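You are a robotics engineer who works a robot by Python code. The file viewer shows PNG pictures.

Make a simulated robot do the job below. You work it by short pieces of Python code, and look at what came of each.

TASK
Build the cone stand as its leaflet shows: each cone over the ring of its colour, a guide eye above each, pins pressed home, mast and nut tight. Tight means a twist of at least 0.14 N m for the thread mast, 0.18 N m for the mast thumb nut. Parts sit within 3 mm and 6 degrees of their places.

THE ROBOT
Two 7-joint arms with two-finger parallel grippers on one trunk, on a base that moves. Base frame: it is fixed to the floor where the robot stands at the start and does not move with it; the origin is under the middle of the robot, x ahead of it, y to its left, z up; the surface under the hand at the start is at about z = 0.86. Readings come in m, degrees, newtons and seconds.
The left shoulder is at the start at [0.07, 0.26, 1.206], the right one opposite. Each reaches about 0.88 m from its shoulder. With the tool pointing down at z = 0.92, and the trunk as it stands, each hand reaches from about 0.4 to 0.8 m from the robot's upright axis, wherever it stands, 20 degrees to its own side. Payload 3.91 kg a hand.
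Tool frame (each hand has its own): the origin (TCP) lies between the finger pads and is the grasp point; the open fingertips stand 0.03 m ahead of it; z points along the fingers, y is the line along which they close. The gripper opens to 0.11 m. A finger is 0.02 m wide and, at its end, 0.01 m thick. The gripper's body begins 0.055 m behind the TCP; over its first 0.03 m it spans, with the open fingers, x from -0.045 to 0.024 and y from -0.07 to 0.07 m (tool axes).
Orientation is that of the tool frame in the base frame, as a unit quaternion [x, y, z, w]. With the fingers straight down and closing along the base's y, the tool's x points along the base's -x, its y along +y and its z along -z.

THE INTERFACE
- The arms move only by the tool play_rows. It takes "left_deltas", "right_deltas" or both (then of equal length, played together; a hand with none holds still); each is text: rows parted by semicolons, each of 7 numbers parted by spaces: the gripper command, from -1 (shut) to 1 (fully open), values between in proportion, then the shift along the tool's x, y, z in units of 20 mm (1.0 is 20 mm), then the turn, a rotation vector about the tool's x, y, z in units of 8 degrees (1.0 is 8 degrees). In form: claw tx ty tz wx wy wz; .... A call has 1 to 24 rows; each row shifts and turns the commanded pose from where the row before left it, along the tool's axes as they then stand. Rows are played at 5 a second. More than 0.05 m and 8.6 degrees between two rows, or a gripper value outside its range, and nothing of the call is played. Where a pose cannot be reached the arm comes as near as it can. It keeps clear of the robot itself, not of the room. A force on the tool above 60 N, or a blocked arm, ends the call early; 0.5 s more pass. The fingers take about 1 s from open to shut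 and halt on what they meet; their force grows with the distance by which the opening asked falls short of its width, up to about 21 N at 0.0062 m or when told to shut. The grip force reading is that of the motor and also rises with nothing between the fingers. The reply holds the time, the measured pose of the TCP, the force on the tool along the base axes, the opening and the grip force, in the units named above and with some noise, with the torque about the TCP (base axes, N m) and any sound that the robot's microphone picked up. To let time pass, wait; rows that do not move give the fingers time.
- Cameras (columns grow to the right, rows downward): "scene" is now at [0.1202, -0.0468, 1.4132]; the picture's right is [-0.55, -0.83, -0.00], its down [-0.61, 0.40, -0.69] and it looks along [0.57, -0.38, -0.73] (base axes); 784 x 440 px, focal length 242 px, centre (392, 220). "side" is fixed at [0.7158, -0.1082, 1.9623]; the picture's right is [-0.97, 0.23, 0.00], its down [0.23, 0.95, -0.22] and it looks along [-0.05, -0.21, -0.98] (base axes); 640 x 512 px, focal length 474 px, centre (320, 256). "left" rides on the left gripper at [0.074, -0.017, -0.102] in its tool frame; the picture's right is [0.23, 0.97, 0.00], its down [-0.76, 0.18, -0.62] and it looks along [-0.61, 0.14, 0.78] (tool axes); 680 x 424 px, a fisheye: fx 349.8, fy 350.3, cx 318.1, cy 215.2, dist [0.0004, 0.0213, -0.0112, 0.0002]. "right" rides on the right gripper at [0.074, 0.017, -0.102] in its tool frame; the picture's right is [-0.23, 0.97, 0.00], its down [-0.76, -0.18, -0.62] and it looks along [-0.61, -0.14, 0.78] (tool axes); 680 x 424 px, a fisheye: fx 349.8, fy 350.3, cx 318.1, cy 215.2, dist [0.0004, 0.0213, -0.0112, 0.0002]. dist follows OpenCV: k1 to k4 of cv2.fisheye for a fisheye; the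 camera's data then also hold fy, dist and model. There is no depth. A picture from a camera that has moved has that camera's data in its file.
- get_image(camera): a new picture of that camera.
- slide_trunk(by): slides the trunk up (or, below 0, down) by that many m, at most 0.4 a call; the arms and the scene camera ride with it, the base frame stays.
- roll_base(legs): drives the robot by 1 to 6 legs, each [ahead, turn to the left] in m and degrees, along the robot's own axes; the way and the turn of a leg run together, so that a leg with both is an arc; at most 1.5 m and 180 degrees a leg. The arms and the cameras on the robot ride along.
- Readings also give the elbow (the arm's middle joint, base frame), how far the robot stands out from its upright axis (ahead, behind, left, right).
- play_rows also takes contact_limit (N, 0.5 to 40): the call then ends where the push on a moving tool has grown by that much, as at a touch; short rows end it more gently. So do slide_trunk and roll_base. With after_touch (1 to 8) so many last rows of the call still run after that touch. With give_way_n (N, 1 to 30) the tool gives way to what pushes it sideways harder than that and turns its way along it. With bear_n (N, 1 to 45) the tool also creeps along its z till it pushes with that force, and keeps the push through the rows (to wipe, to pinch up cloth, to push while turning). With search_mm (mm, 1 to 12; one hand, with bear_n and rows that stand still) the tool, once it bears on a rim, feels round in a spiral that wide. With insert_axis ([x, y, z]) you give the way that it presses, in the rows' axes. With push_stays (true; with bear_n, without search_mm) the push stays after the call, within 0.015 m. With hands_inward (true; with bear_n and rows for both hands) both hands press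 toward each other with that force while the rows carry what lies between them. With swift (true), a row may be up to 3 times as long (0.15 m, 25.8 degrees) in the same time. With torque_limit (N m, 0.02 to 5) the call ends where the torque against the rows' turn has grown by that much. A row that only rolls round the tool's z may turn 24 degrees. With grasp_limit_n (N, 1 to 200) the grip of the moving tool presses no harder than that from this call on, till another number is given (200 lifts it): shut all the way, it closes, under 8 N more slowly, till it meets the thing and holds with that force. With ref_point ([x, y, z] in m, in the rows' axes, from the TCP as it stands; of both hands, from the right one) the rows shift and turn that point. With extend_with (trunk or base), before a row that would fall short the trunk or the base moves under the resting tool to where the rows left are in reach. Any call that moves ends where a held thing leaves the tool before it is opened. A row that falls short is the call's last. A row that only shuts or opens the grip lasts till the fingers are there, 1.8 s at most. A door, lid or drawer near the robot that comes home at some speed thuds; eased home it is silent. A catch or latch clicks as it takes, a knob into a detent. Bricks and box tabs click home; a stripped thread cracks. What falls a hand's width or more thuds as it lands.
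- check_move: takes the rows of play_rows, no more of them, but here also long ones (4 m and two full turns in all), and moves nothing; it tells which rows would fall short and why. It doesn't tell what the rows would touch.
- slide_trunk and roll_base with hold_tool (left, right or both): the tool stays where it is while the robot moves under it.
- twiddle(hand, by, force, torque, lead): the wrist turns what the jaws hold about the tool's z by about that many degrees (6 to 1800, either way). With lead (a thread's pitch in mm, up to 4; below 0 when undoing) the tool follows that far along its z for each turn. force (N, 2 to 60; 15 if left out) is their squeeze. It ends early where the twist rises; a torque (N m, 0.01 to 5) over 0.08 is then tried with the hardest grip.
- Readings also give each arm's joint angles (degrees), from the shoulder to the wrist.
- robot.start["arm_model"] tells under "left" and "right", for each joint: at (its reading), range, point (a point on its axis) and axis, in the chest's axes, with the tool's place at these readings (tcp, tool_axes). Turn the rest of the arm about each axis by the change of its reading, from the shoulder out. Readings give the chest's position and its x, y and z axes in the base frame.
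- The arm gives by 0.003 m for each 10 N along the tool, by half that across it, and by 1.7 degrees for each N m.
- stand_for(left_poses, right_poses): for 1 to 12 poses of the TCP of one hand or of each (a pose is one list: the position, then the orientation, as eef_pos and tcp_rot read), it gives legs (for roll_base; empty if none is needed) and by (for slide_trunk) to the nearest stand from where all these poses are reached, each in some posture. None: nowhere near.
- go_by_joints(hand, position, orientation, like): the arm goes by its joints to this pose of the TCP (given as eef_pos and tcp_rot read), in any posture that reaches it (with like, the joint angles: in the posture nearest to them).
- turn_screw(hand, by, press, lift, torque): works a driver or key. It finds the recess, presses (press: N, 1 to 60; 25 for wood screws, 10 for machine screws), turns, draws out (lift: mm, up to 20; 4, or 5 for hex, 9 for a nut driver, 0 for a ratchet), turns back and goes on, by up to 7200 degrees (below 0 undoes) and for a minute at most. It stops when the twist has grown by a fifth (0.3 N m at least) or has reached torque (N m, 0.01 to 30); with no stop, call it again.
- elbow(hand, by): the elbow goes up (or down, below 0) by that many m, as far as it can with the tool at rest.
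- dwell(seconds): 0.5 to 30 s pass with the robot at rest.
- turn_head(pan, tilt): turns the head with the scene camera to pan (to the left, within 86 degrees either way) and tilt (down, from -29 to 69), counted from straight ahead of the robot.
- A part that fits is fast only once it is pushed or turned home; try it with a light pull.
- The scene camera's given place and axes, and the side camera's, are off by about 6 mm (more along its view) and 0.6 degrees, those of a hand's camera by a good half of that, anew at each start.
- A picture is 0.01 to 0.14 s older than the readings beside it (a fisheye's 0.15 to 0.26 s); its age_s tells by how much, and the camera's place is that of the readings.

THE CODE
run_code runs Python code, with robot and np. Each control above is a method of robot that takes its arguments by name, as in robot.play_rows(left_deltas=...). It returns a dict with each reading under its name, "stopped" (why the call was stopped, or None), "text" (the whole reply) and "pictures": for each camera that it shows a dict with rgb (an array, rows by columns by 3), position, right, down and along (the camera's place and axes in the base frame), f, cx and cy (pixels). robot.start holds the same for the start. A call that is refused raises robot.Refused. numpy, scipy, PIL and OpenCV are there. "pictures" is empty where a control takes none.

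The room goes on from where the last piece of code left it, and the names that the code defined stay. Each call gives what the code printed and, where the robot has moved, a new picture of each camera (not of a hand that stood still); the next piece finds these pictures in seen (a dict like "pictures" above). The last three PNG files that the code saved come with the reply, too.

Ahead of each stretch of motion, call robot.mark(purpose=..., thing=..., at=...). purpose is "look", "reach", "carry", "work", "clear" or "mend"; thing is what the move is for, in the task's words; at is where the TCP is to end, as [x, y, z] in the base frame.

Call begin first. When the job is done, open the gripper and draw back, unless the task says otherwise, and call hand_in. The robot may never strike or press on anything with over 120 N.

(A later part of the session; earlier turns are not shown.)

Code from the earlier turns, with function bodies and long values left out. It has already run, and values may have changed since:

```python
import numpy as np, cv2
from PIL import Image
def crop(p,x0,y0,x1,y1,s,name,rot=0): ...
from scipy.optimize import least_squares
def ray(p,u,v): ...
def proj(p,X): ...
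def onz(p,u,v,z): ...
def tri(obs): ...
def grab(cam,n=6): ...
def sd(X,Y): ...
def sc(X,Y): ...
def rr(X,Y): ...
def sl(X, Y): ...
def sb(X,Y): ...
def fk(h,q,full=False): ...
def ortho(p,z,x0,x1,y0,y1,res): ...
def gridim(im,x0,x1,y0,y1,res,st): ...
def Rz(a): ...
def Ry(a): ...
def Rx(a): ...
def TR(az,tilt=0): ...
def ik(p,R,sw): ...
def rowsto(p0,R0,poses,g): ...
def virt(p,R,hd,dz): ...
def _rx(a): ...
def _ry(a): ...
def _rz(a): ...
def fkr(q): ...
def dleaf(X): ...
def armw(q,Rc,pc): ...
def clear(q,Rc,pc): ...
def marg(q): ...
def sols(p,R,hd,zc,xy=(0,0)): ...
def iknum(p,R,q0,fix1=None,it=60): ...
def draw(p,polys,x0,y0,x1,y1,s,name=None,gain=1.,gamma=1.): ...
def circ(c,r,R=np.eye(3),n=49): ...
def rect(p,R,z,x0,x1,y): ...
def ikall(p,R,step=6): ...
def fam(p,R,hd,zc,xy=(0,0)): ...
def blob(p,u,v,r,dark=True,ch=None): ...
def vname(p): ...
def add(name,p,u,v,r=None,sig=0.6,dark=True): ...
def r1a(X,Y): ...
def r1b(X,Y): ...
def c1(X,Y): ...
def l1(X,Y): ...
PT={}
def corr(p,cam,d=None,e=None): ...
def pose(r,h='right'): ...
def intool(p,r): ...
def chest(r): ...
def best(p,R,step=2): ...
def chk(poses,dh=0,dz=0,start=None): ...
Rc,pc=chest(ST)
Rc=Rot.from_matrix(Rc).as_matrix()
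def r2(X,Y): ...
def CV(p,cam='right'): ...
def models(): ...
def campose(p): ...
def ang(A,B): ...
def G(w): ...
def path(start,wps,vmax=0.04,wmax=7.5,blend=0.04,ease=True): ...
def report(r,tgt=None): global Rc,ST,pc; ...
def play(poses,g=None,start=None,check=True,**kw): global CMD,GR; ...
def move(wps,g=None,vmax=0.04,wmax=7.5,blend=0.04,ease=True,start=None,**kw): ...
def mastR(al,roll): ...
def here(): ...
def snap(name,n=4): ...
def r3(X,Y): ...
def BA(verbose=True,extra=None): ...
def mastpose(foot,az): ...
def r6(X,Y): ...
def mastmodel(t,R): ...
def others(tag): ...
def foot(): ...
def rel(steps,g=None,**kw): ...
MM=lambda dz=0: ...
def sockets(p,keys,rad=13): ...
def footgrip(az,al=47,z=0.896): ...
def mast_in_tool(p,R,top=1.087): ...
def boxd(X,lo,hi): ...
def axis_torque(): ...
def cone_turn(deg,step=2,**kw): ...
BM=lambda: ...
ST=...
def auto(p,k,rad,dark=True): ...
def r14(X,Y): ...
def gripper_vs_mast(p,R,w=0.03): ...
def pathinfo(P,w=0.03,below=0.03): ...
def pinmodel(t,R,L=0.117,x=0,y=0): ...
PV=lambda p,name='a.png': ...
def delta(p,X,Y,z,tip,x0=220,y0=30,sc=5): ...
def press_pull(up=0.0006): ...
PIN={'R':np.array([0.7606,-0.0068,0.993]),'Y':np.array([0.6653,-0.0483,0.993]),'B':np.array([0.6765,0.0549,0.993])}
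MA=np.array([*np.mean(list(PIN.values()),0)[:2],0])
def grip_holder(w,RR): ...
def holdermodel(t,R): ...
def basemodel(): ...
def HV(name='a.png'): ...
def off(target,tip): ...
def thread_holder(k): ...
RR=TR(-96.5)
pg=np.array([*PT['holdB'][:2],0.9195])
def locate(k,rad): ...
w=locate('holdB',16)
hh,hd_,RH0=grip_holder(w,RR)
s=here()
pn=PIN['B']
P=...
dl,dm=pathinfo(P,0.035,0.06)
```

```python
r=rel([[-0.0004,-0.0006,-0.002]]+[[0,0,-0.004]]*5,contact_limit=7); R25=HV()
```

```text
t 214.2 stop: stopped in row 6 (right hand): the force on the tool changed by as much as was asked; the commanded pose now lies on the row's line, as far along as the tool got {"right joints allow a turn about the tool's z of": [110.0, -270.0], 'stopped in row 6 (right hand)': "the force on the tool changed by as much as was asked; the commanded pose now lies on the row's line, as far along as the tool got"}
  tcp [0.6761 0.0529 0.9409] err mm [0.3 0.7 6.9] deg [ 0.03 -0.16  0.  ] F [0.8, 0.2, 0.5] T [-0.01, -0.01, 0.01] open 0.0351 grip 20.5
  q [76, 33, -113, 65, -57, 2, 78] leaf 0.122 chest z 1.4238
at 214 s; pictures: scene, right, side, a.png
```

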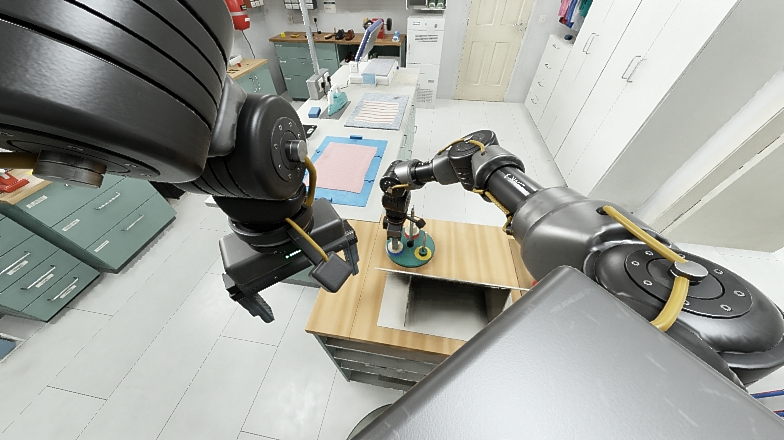

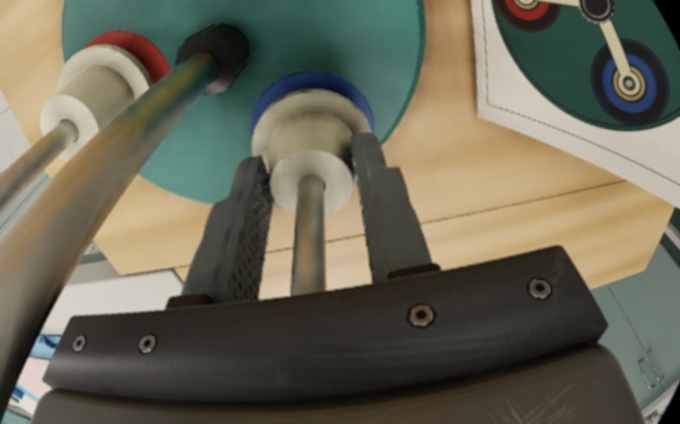

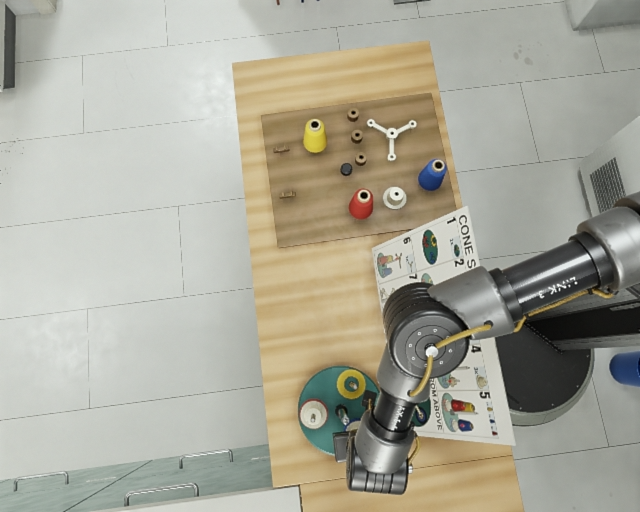

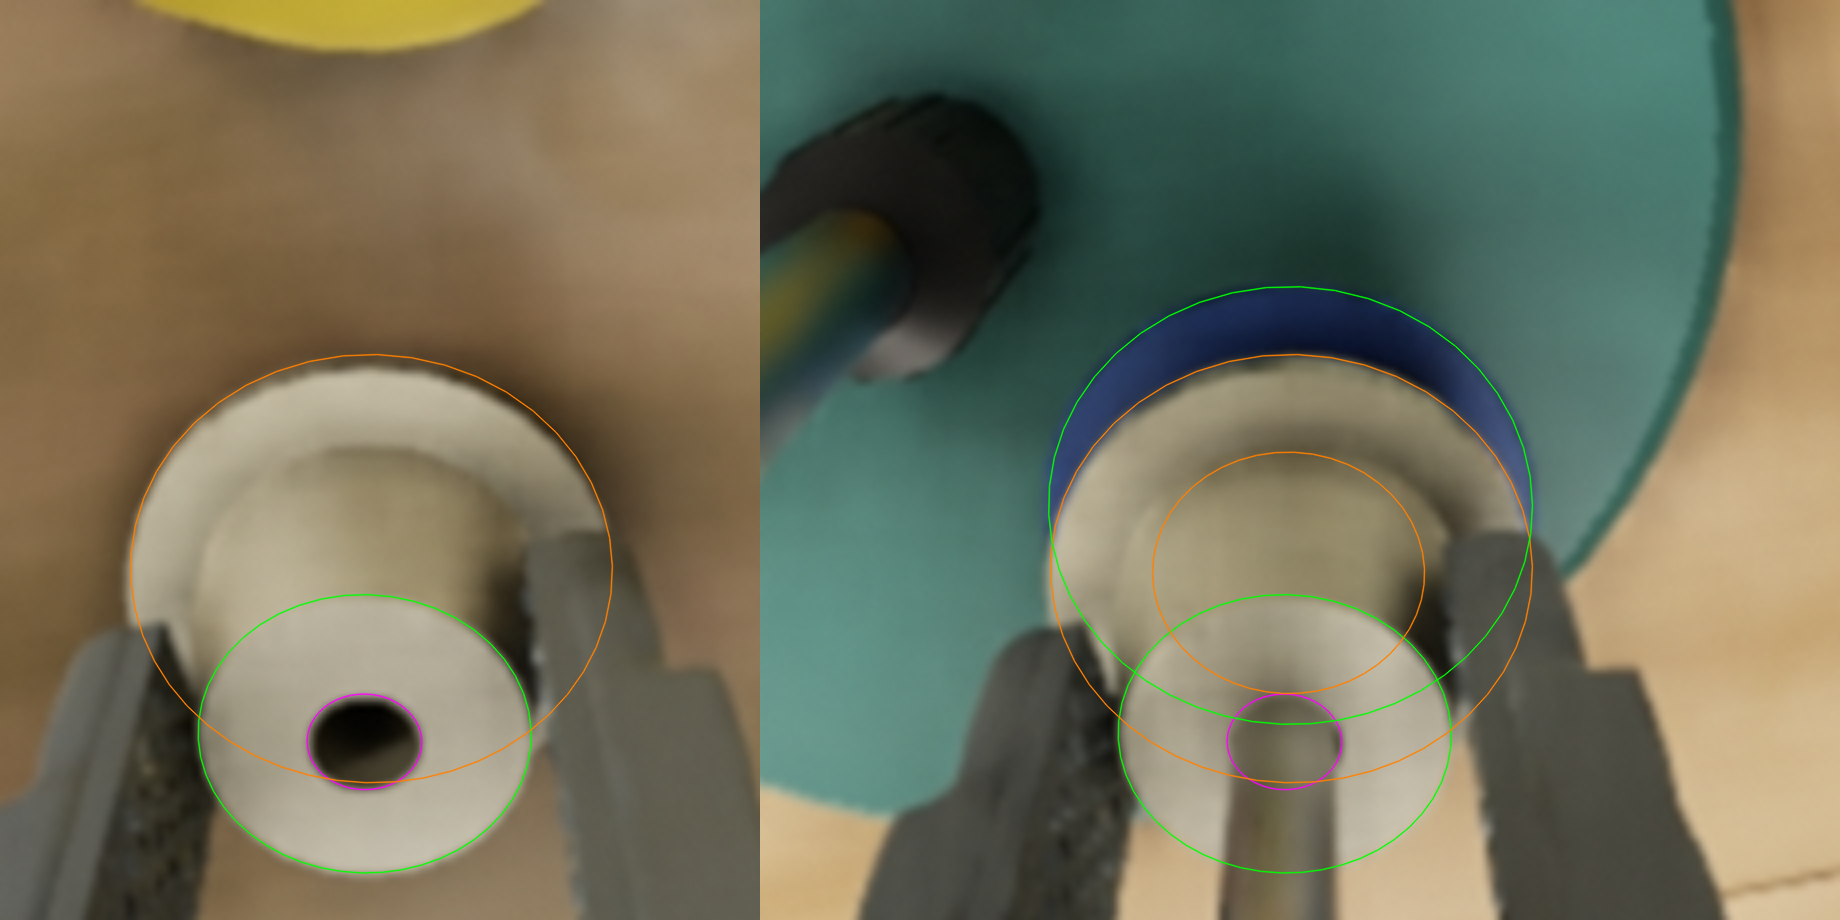

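```python
robot.mark(purpose='clear',thing='cone holder',at=[0.62,0.03,1.055])
r=rel([[0,0,0]],g=G(0.052))
s=here(); RR=TR(23.5); pg=np.array([*PT['holdA'][:2],0.9195])
P=path(s,[(s[0]+[0,0.001,0.115],s[1]),([0.615,0.03,1.055],TR(-90)),([0.61,-0.4,1.045],TR(0)),(pg+[0,-0.005,0.12],RR),(pg+[0,0,0.07],RR)],blend=0.022,vmax=0.044,wmax=8); dl,dm=pathinfo(P,0.054)
assert dl>0.04 and dm>0.007
robot.mark(purpose='reach',thing='cone holder',at=pg.tolist())
r=play(P,start=s); print(armw(r['right_joint angles'],Rc,pc))
w=locate('holdA',13)
```

```text
t 214.9 stop: None {'left_mean force': [0.12, -0.26, 0.24], 'right_mean force': [0.11, 0.16, 0.32], "right joints allow a turn about the tool's z of": [110.0, -270.0]}
  tcp [0.6758 0.0508 0.9402] err mm [-0.3 -2.  -0.7] deg [0.06 0.03 0.  ] F [0.3, 0.2, 0.1] T [0.04, 0.02, 0.0] open 0.0522 grip 0.1
  q [76, 33, -113, 65, -57, 2, 78] leaf 0.122 chest z 1.4239
rows 22 leaflet 0.052 mast 0.013
t 219.8 stop: None {"right joints allow a turn about the tool's z of": [270.0, -80.0]}
  tcp [ 0.4583 -0.4449  0.9875] err mm [ 1.7  0.3 -2. ] deg [-0.01 -0.02  0.19] F [0.0, -0.4, 0.0] T [0.0, -0.04, -0.05] open 0.0522 grip 0.0
  q [95, 119, -131, 109, -56, -14, -91] leaf 0.120 chest z 1.4231
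[[ 0.2139 -0.1667  1.4228]
 [ 0.29   -0.5369  1.3875]
 [ 0.4661 -0.4615  1.253 ]
 [ 0.4591 -0.445   1.1776]
 [ 0.4593 -0.4452  0.9876]]
holdA seen off mm [-0.1 -0.3  0. ]
at 220 s; pictures: scene, right, side
```

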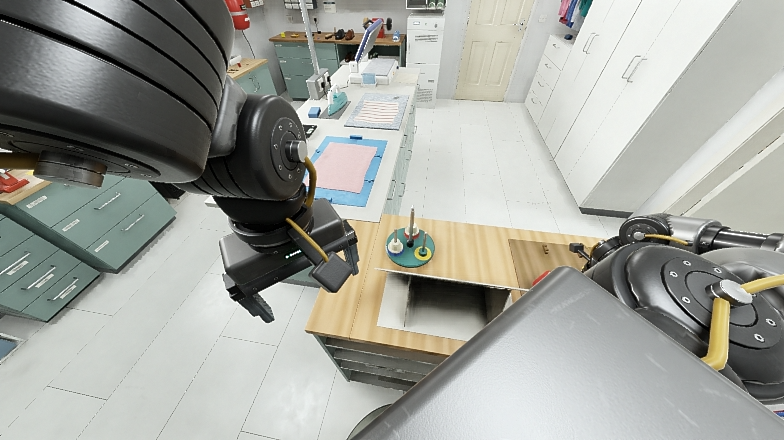

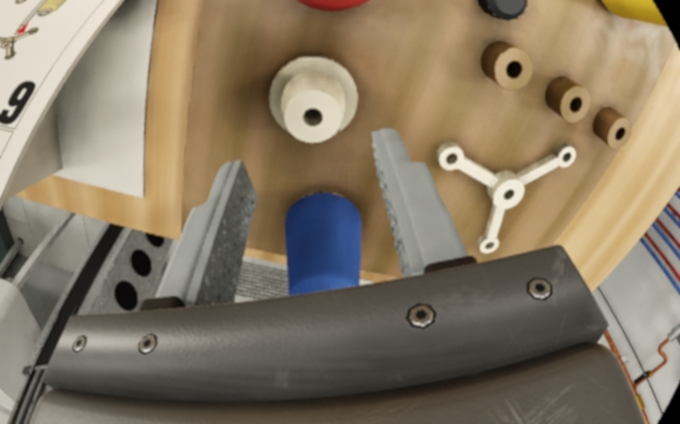

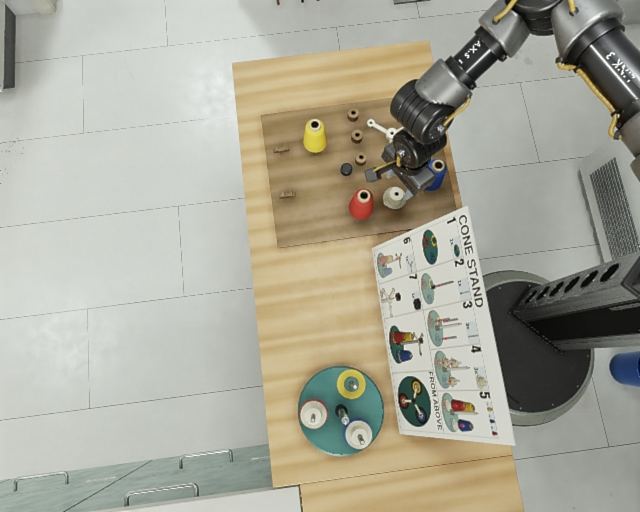

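```python
R26=snap('R26',3)
r=move([([w[0],w[1],0.932],RR)],vmax=0.03)
hh,hd_,RH0=grip_holder(w,RR)
s=here(); pn=PIN['Y']
P=path(s,[(s[0]+[0,-0.004,0.125],RR),([0.61,-0.42,1.045],RR),([pn[0],pn[1]-0.01,1.10],RR),([pn[0],pn[1],1.068],RR)],blend=0.025,vmax=0.043); dl,dm=pathinfo(P,0.035,0.06)
assert dl>0.04 and dm>0.008
robot.mark(purpose='carry',thing='cone holder',at=[pn[0],pn[1],0.941])
r=play(P,start=s); R27=HV()
```

```text
t 221.4 stop: None {"right joints allow a turn about the tool's z of": [280.0, -70.0]}
  tcp [ 0.4585 -0.4456  0.9325] err mm [ 2.1 -0.2  0.5] deg [-0.09 -0.03  0.27] F [-0.2, -0.1, -0.5] T [-0.01, 0.0, 0.0] open 0.0522 grip 0.0
  q [108, 118, -147, 101, -51, -16, -96] leaf 0.118 chest z 1.4239
t 222.9 stop: None {"right joints allow a turn about the tool's z of": [280.0, -70.0]}
  tcp [ 0.4549 -0.4454  0.9199] err mm [-1.5  0.1  0.4] deg [-0.   -0.09 -0.13] F [-0.3, 0.8, 0.9] T [-0.02, -0.02, 0.03] open 0.0522 grip 0.0
  q [117, 125, -146, 98, -58, -20, -101] leaf 0.119 chest z 1.4239
t 223.5 stop: None {'left_mean force': [-0.4, -0.23, -0.06], 'right_mean force': [-0.25, -0.12, -0.04], "right joints allow a turn about the tool's z of": [280.0, -70.0]}
  tcp [ 0.4543 -0.4461  0.9213] err mm [-0.7 -0.7  1.4] deg [-0.11  0.04  0.  ] F [0.2, 0.4, -1.0] T [-0.02, 0.01, 0.03] open 0.0343 grip 20.7
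  q [117, 125, -146, 98, -58, -20, -101] leaf 0.119 chest z 1.4239
holder top in tool [ 0.0017 -0.0002  0.0188] (308.75817795848826, 174.51033138281775)
rows 18 leaflet 0.052 mast 0.035
t 228.1 stop: None {"right joints allow a turn about the tool's z of": [210.0, -140.0]}
  tcp [ 0.6685 -0.0445  1.0696] err mm [3.2 3.8 1.6] deg [ 0.17  0.16 -0.26] F [-0.1, -0.3, 0.2] T [0.03, 0.02, 0.0] open 0.0343 grip 21.1
  q [93, 53, -115, 92, -67, 1, -37] leaf 0.188 chest z 1.426
at 228 s; pictures: scene, right, side, a.png
```

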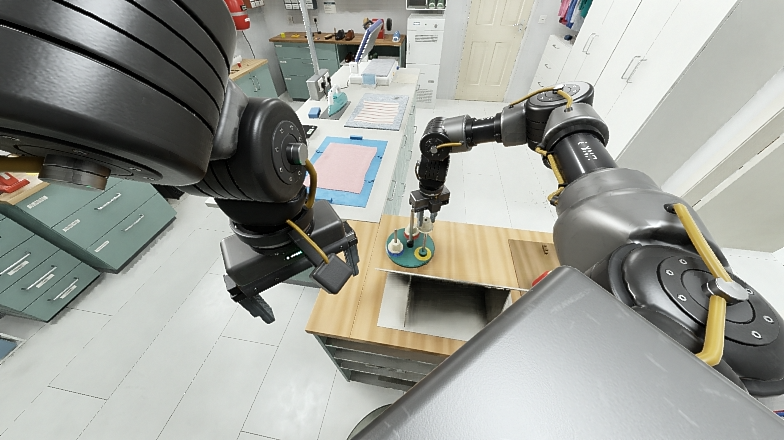

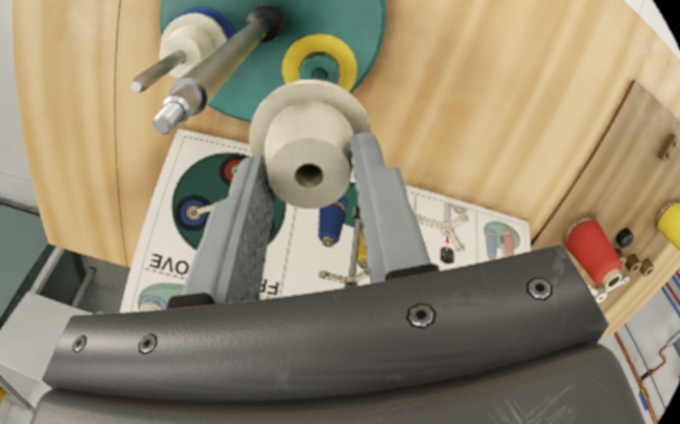

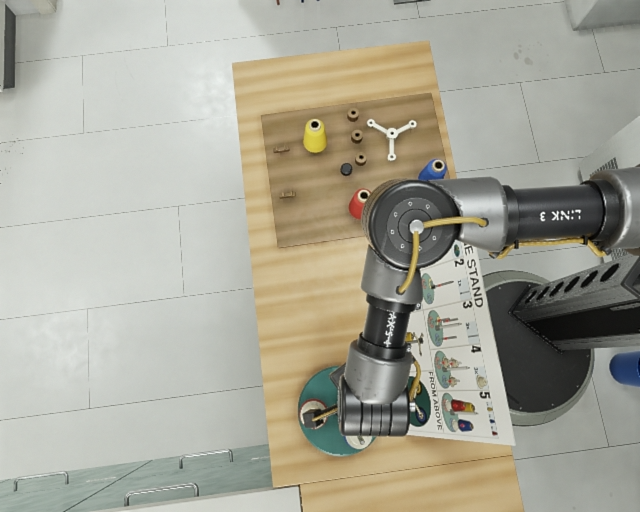

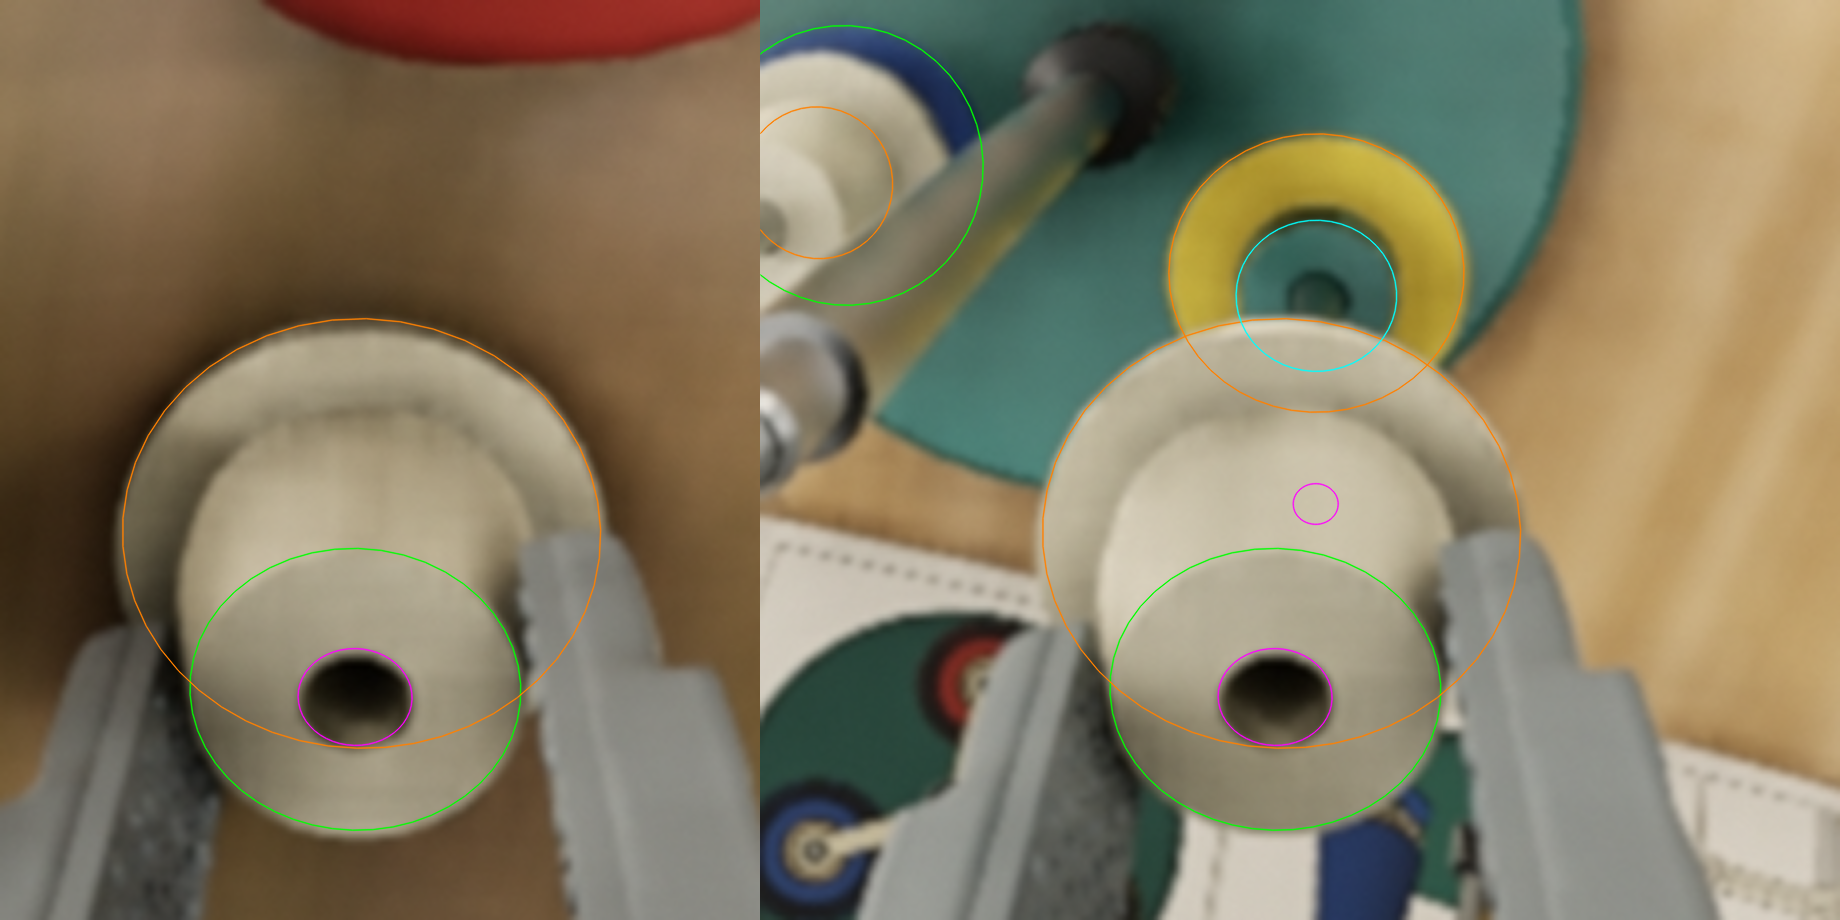

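```python
hh[0]-=0.0004
tip=hh+hd_*0.035
d=off(PIN['Y']+[0,0,0.005],tip); rel([d*[.42,.42,.35],d*[.42,.42,.35],d*[0,0,.3]])
d=off(PIN['Y'],tip)*0.8
r=rel([[d[0],d[1],-0.002]]+[[0,0,-0.003]]*3+[[0,0,-0.0052]]*20,contact_limit=6); R27=HV()
```

```text
offset mm [ -4.1  -4.7 -17.8]
t 229.1 stop: None {"right joints allow a turn about the tool's z of": [210.0, -140.0]}
  tcp [ 0.6644 -0.0505  1.0512] err mm [-0.6 -2.  -0.5] deg [-0.05 -0.14  0.06] F [0.1, 0.1, 0.5] T [-0.01, 0.01, -0.02] open 0.0343 grip 20.7
  q [91, 54, -116, 93, -65, 0, -38] leaf 0.175 chest z 1.4261
  offset mm [-0.2  1.3 -4.5]
t 234.8 stop: stopped in row 24 (right hand): the force on the tool changed by as much as was asked; the commanded pose now lies on the row's line, as far along as the tool got {"right joints allow a turn about the tool's z of": [230.0, -140.0], 'stopped in row 24 (right hand)': "the force on the tool changed by as much as was asked; the commanded pose now lies on the row's line, as far along as the tool got"}
  tcp [ 0.6639 -0.0503  0.9424] err mm [-0.4 -0.8  6.2] deg [0.4  0.21 0.09] F [-0.5, 3.0, -0.8] T [0.06, -0.01, 0.0] open 0.0343 grip 20.4
  q [79, 48, -119, 81, -52, -2, -42] leaf 0.123 chest z 1.4222
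at 235 s; pictures: scene, right, side, a.png
```

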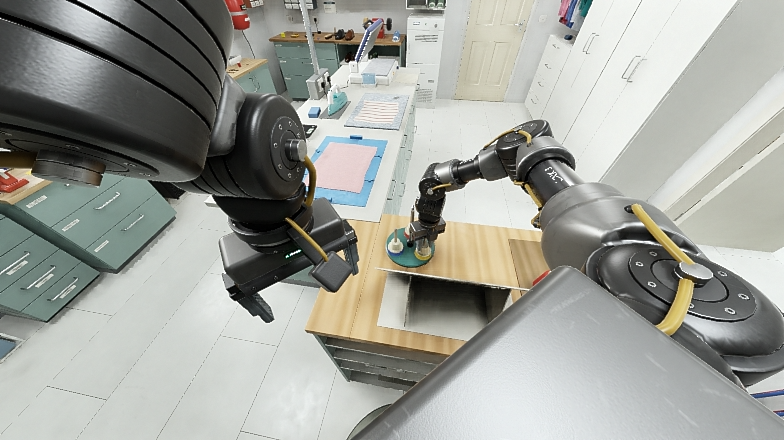

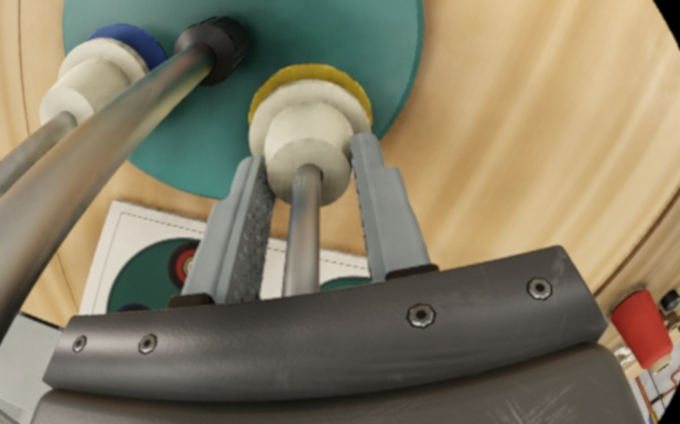

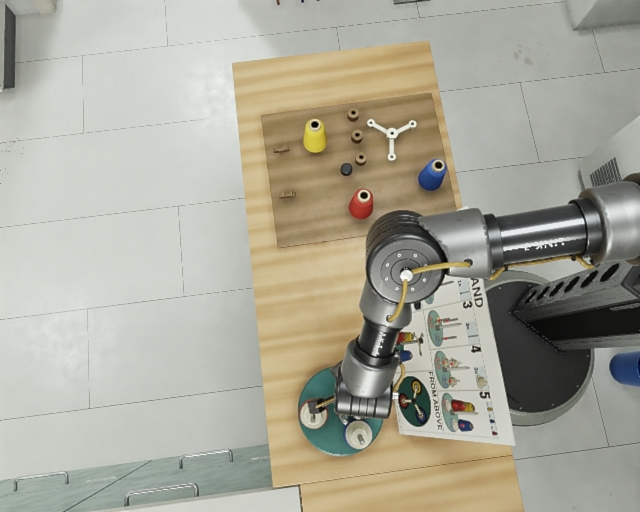

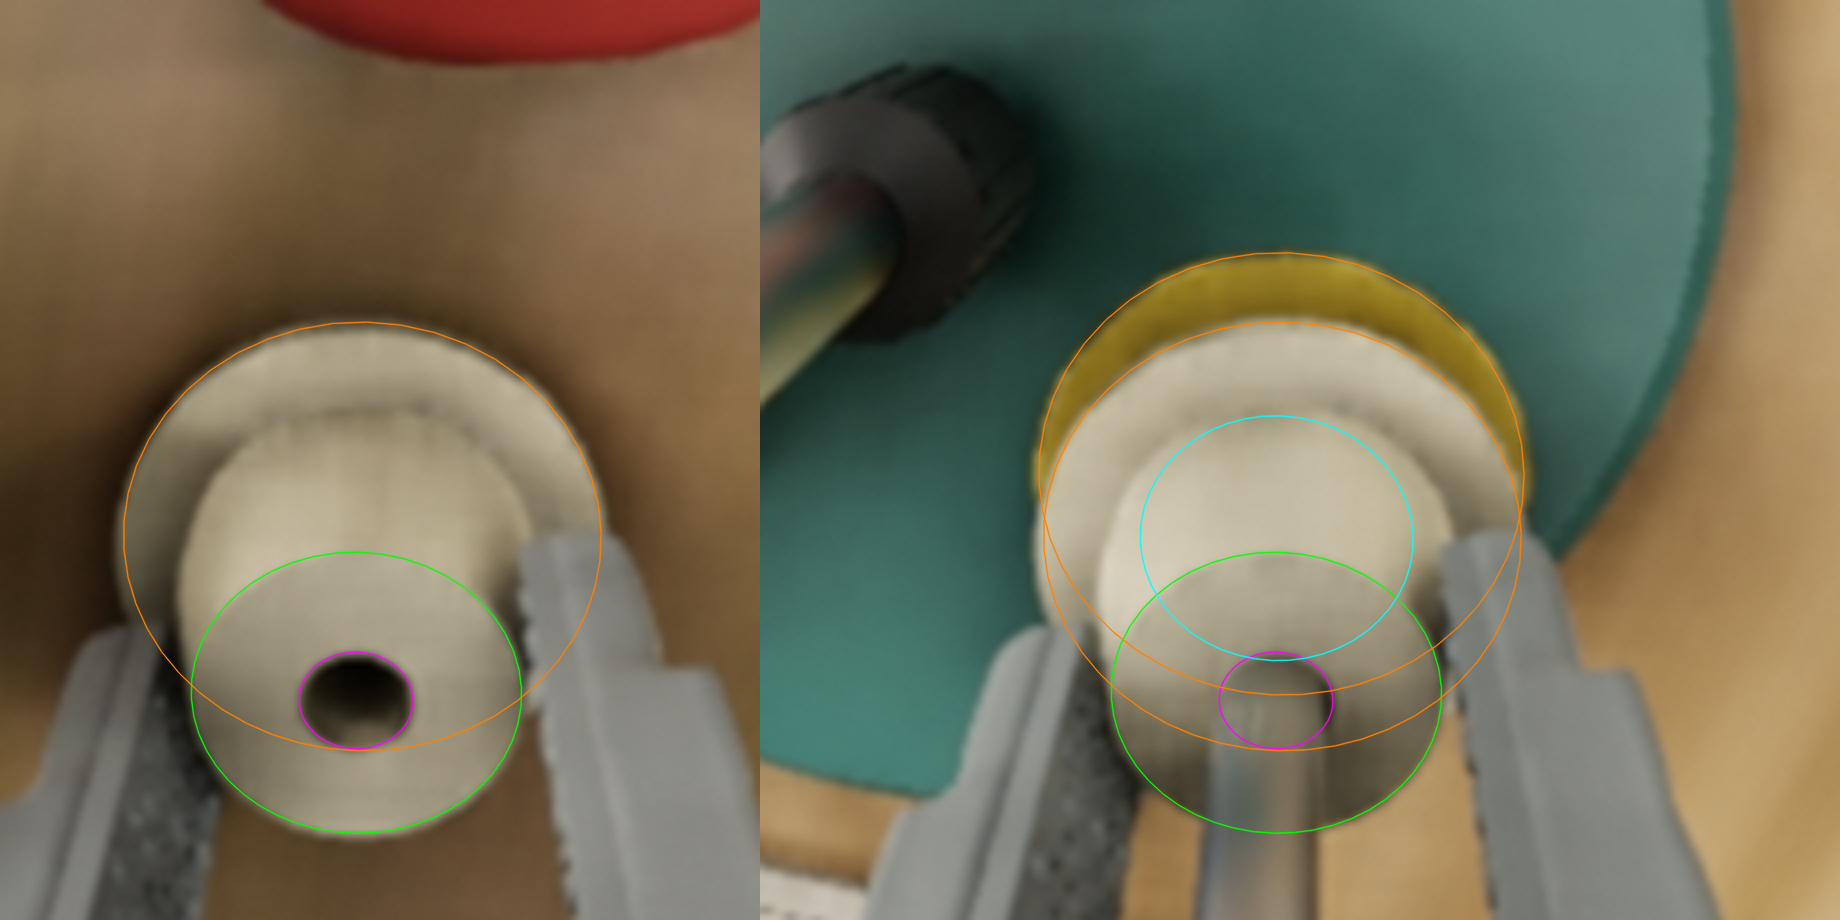

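```python
robot.mark(purpose='clear',thing='cone holder',at=[0.66,-0.1,1.05])
r=rel([[0,0,0]],g=G(0.052))
s=here(); RR=TR(23.5); pg=np.array([*PT['yel_top'][:2],0.9565])
P=path(s,[(s[0]+[0,-0.001,0.11],s[1]),(pg+[0,0.005,0.075],RR),(pg+[0,0,0.04],RR)],blend=0.022,vmax=0.044,wmax=8); dl,dm=pathinfo(P,0.054)
assert dl>0.04 and dm>0.007
robot.mark(purpose='reach',thing='yellow cone',at=pg.tolist())
r=play(P,g=[G(0.052)]*5+[G(0.072)]*(len(P)-5),start=s)
R28=snap('R28',2); draw(CV(R28),models(),200,20,430,240,4,'a.png');
```

```text
t 235.6 stop: None {'left_mean force': [-0.29, -0.25, 0.15], 'right_mean force': [0.06, 1.07, 0.0], "right joints allow a turn about the tool's z of": [230.0, -140.0]}
  tcp [ 0.6632 -0.0513  0.9425] err mm [-0.7 -1.   0.1] deg [-0.1  -0.03 -0.05] F [0.8, -0.7, 0.2] T [0.03, 0.01, 0.03] open 0.0527 grip 0.1
  q [79, 48, -119, 81, -52, -2, -42] leaf 0.124 chest z 1.4222
rows 18 leaflet 0.115 mast 0.021
t 239.6 stop: None {"right joints allow a turn about the tool's z of": [260.0, -80.0]}
  tcp [ 0.6096 -0.6314  0.9949] err mm [-0.1 -0.6 -1.6] deg [0.05 0.18 0.04] F [0.4, 0.1, 0.0] T [-0.05, 0.0, -0.02] open 0.0725 grip 0.1
  q [68, 88, -148, 46, -14, 42, -84] leaf 0.271 chest z 1.4253
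at 240 s; pictures: scene, right, side, a.png
```

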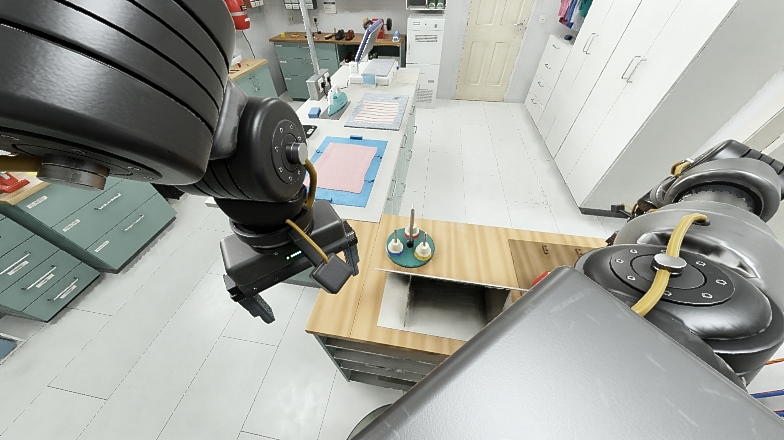

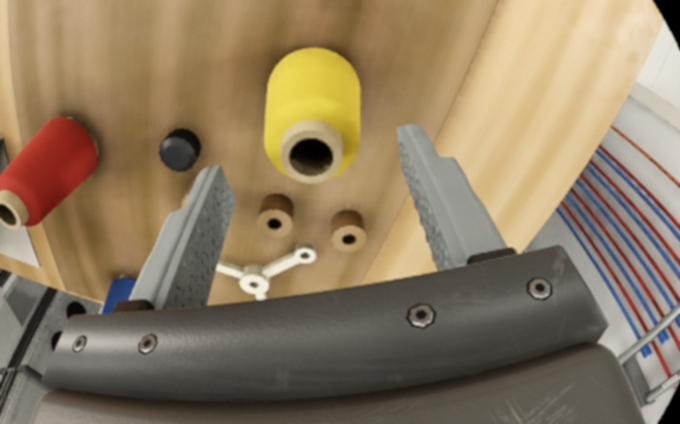

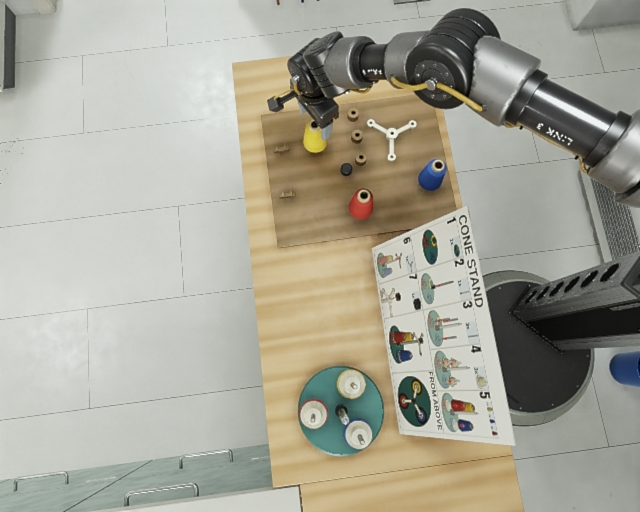

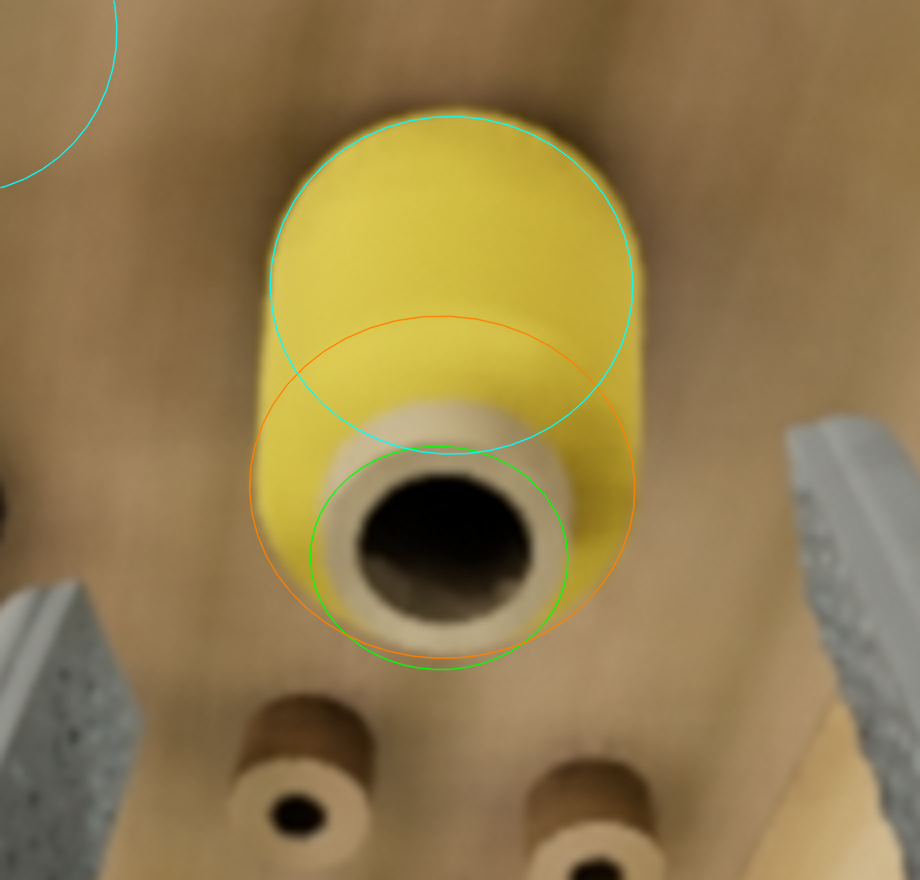

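```python
ZC=0.962
def holecentre(p,uv,rad):
    g=p['rgb'].astype(np.float32)[...,0]; u,v=uv
    for _ in range(3):
        a=np.linspace(0,2*np.pi,48,endpoint=False); rs=np.arange(0.6*rad,1.35*rad,0.25)
        X=u+np.outer(np.cos(a),rs);Y=v+np.outer(np.sin(a),rs*0.85)
        c=cv2.remap(g,(X-.5).astype(np.float32),(Y-.5).astype(np.float32),cv2.INTER_CUBIC); i=np.argmax(c[:,6:]-c[:,:-6],1)+3
        pts=np.stack([X[np.arange(48),i],Y[np.arange(48),i]],1); (u,v),ax,_=cv2.fitEllipse(pts.astype(np.float32))
    return pts,(u,v),ax
def conetop(p,guess):
    q=CV(p); uv=proj(q,guess); rad=np.ptp(proj(q,circ(guess,0.009))[:,0])/2
    pts,c,ax=holecentre(p,uv,rad); W=np.array([onz(q,*a,ZC) for a in pts])
    s=least_squares(lambda x:np.hypot(*(W[:,:2]-x[:2]).T)-x[2],[*W.mean(0)[:2],0.009],loss='soft_l1',f_scale=2e-4,x_scale=1e-3); print('  hole',s.x,'rms',np.std(s.fun)); return np.array([*s.x[:2],ZC])
def grip_cone(w,RR):
    r=move([([w[0],w[1],0.9555],RR)],vmax=0.02)
    r=rel([[0,0,0]],g=-1); p=snap('tmp',2); t,R=p['tcp']; h=R.T@(conetop(p,[t[0],t[1],ZC])-t); print('cone top in tool',h); assert 0.04<r['right_opening']<0.055
    return h,R.T@[0,0,-1],p
def holdermodel(t,R): return [circ(t+R@(hh+hd_*d),r_,R) for d,r_ in [(0,.009),(0,.0135),(.087,.0295)]]
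def HV(name='a.png'):
    p=snap('tmp2',2); Image.fromarray(np.hstack([draw(corr(RH0,'right'),holdermodel(*RH0['tcp']),220,0,410,280,3.3),draw(CV(p),holdermodel(*p['tcp'])+basemodel(),180,0,450,280,3.3)])).save(name); return p
w=conetop(R28,[*PT['yel_top'][:2],ZC]); assert np.linalg.norm(w-PT['yel_top'])<0.004
hh,hd_,RH0=grip_cone(w,RR)
s=here(); pn=PIN['Y']
P=path(s,[(s[0]+[0,0,0.035],RR),([0.655,-0.42,1.03],RR),([pn[0],-0.14,1.115],RR),([pn[0],pn[1]-0.002,1.125],RR),([pn[0],pn[1]-0.001,1.098],RR)],blend=0.022,vmax=0.043); dl,dm=pathinfo(P,0.05,0.1)
assert dl>0.04 and dm>0.008
robot.mark(purpose='carry',thing='yellow cone',at=[pn[0],pn[1],0.983])
r=play(P,start=s); R29=HV()
```

```text
hole [ 0.6105 -0.6313  0.0091] rms 0.00010509327462305321
t 240.8 stop: None {"right joints allow a turn about the tool's z of": [290.0, -140.0]}
  tcp [ 0.6099 -0.6305  0.9568] err mm [-0.5  0.7  1.3] deg [ 0.02  0.04 -0.16] F [0.3, 0.3, 0.5] T [0.0, 0.02, 0.01] open 0.0725 grip 0.1
  q [32, 80, -133, 36, 15, 45, -59] leaf 0.235 chest z 1.4253
t 242.2 stop: None {'left_mean force': [-0.18, -0.01, 0.05], 'right_mean force': [-0.14, -0.14, 0.78], "right joints allow a turn about the tool's z of": [290.0, -140.0]}
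  tcp [ 0.6103 -0.6311  0.9566] err mm [ 0.4 -0.6 -0.2] deg [-0.04 -0.13  0.06] F [-0.1, 0.8, 0.9] T [-0.02, 0.02, -0.02] open 0.0468 grip 21.3
  q [32, 80, -133, 36, 15, 44, -59] leaf 0.235 chest z 1.425
  hole [ 0.6093 -0.6313  0.0094] rms 0.00010166645920407896
cone top in tool [-0.001  -0.0002 -0.0054]
rows 17 leaflet 0.152 mast 0.035
t 246.7 stop: None {"right joints allow a turn about the tool's z of": [210.0, -140.0]}
  tcp [ 0.665  -0.0481  1.097 ] err mm [-0.3  1.2 -1. ] deg [ 0.02 -0.06 -0.01] F [0.6, 0.5, -1.0] T [0.02, -0.03, 0.04] open 0.0467 grip 21.2
  q [99, 54, -118, 96, -69, 3, -35] leaf 0.199 chest z 1.4217
at 247 s; pictures: scene, right, side, a.png
```

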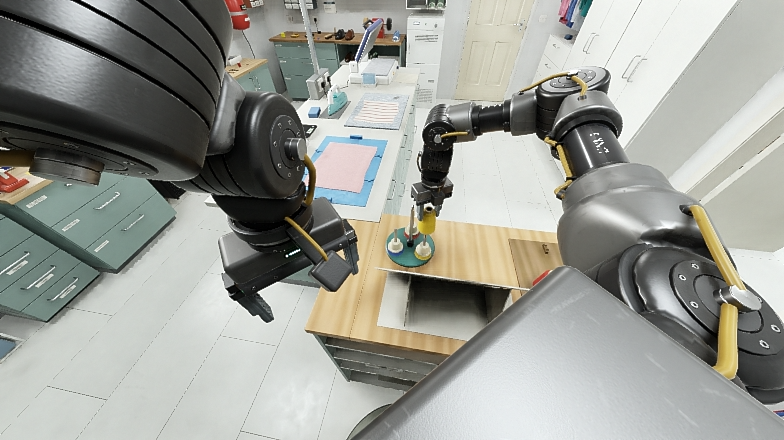

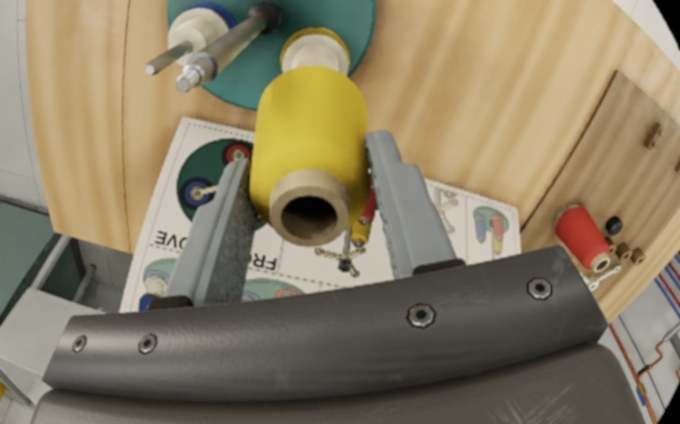

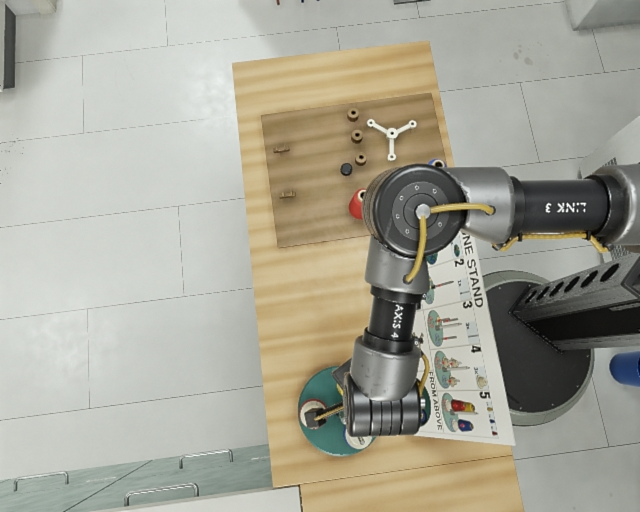

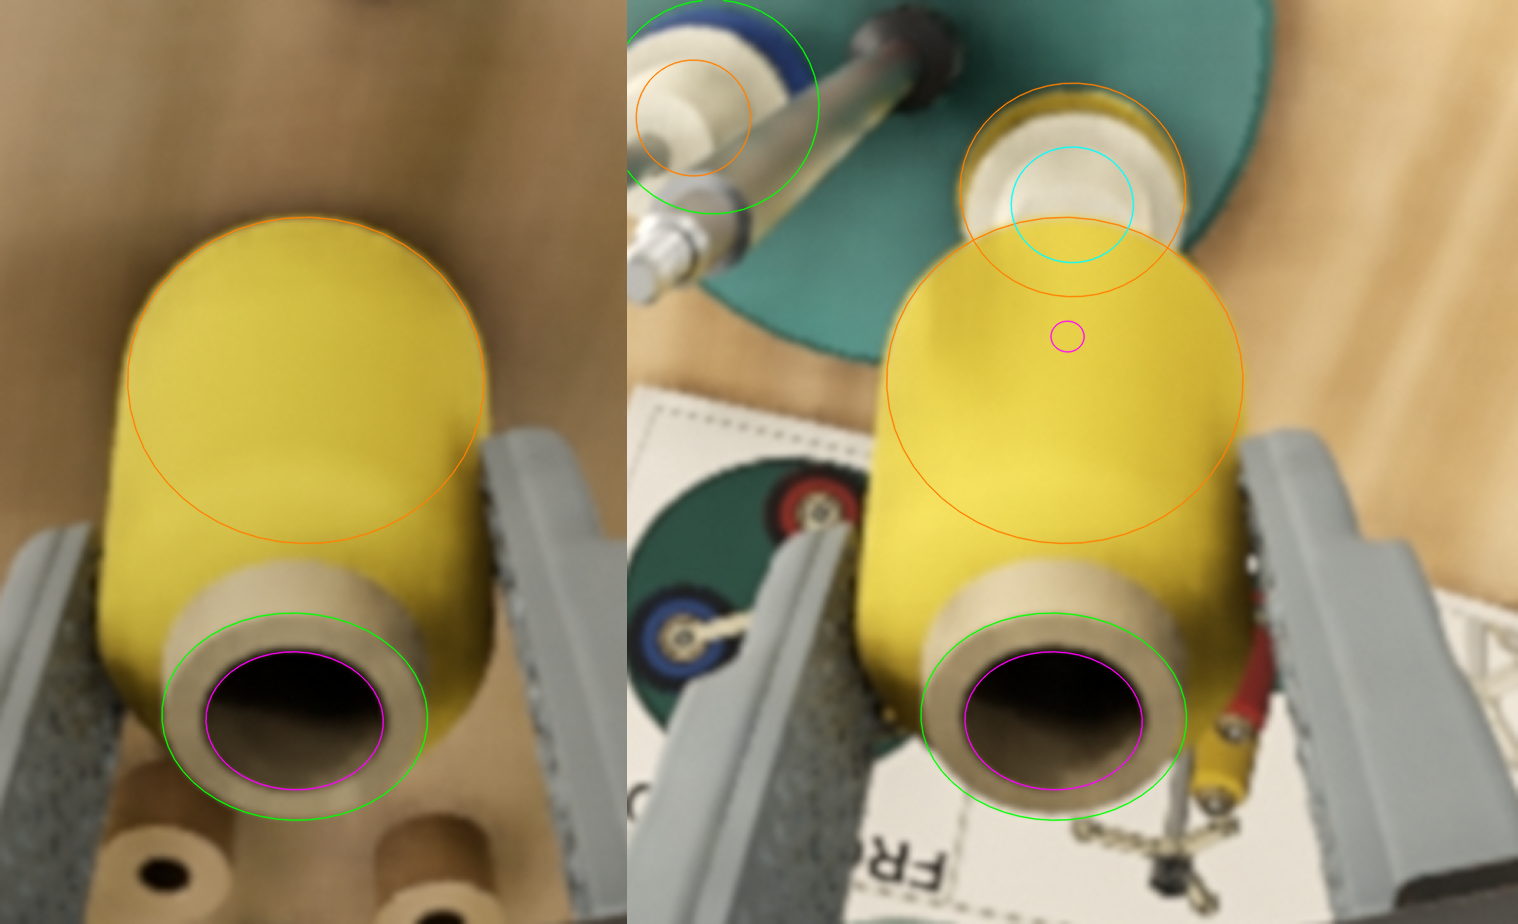

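```python
def set_cone(k):
    tip=hh+hd_*0.094
    d=off([*PIN[k][:2],0.934],tip); rel([d*[.4,.4,.12],d*[.4,.4,.22],d*[0,0,.27],d*[0,0,.25],d*[0,0,.14]])
    d=off(PIN[k],tip)*0.8
    return rel([[d[0],d[1],-0.004]]+[[0,0,-0.0048]]*11,contact_limit=6)
r=set_cone('Y'); R29=HV()
```

```text
offset mm [  1.4  -0.  -74.4]
t 248.1 stop: None {"right joints allow a turn about the tool's z of": [220.0, -140.0]}
  tcp [ 0.6653 -0.0471  1.0227] err mm [-0.8  1.   0.1] deg [-0.01 -0.1  -0.05] F [-0.4, -0.7, -0.6] T [-0.01, -0.04, -0.01] open 0.0467 grip 21.1
  q [89, 52, -118, 90, -61, -1, -38] leaf 0.162 chest z 1.4217
  offset mm [ 0.9 -1.  58.9]
t 250.7 stop: stopped in row 10 (right hand): the force on the tool changed by as much as was asked; the commanded pose now lies on the row's line, as far along as the tool got {"right joints allow a turn about the tool's z of": [220.0, -140.0], 'stopped in row 10 (right hand)': "the force on the tool changed by as much as was asked; the commanded pose now lies on the row's line, as far along as the tool got"}
  tcp [ 0.6664 -0.0483  0.9839] err mm [ 0.4 -0.4 17.9] deg [-0.03  0.17  0.02] F [-0.6, 0.0, 0.8] T [-0.01, 0.02, -0.06] open 0.0467 grip 20.9
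  q [84, 50, -119, 85, -56, -1, -40] leaf 0.146 chest z 1.4252
at 251 s; pictures: scene, right, side, a.png
```

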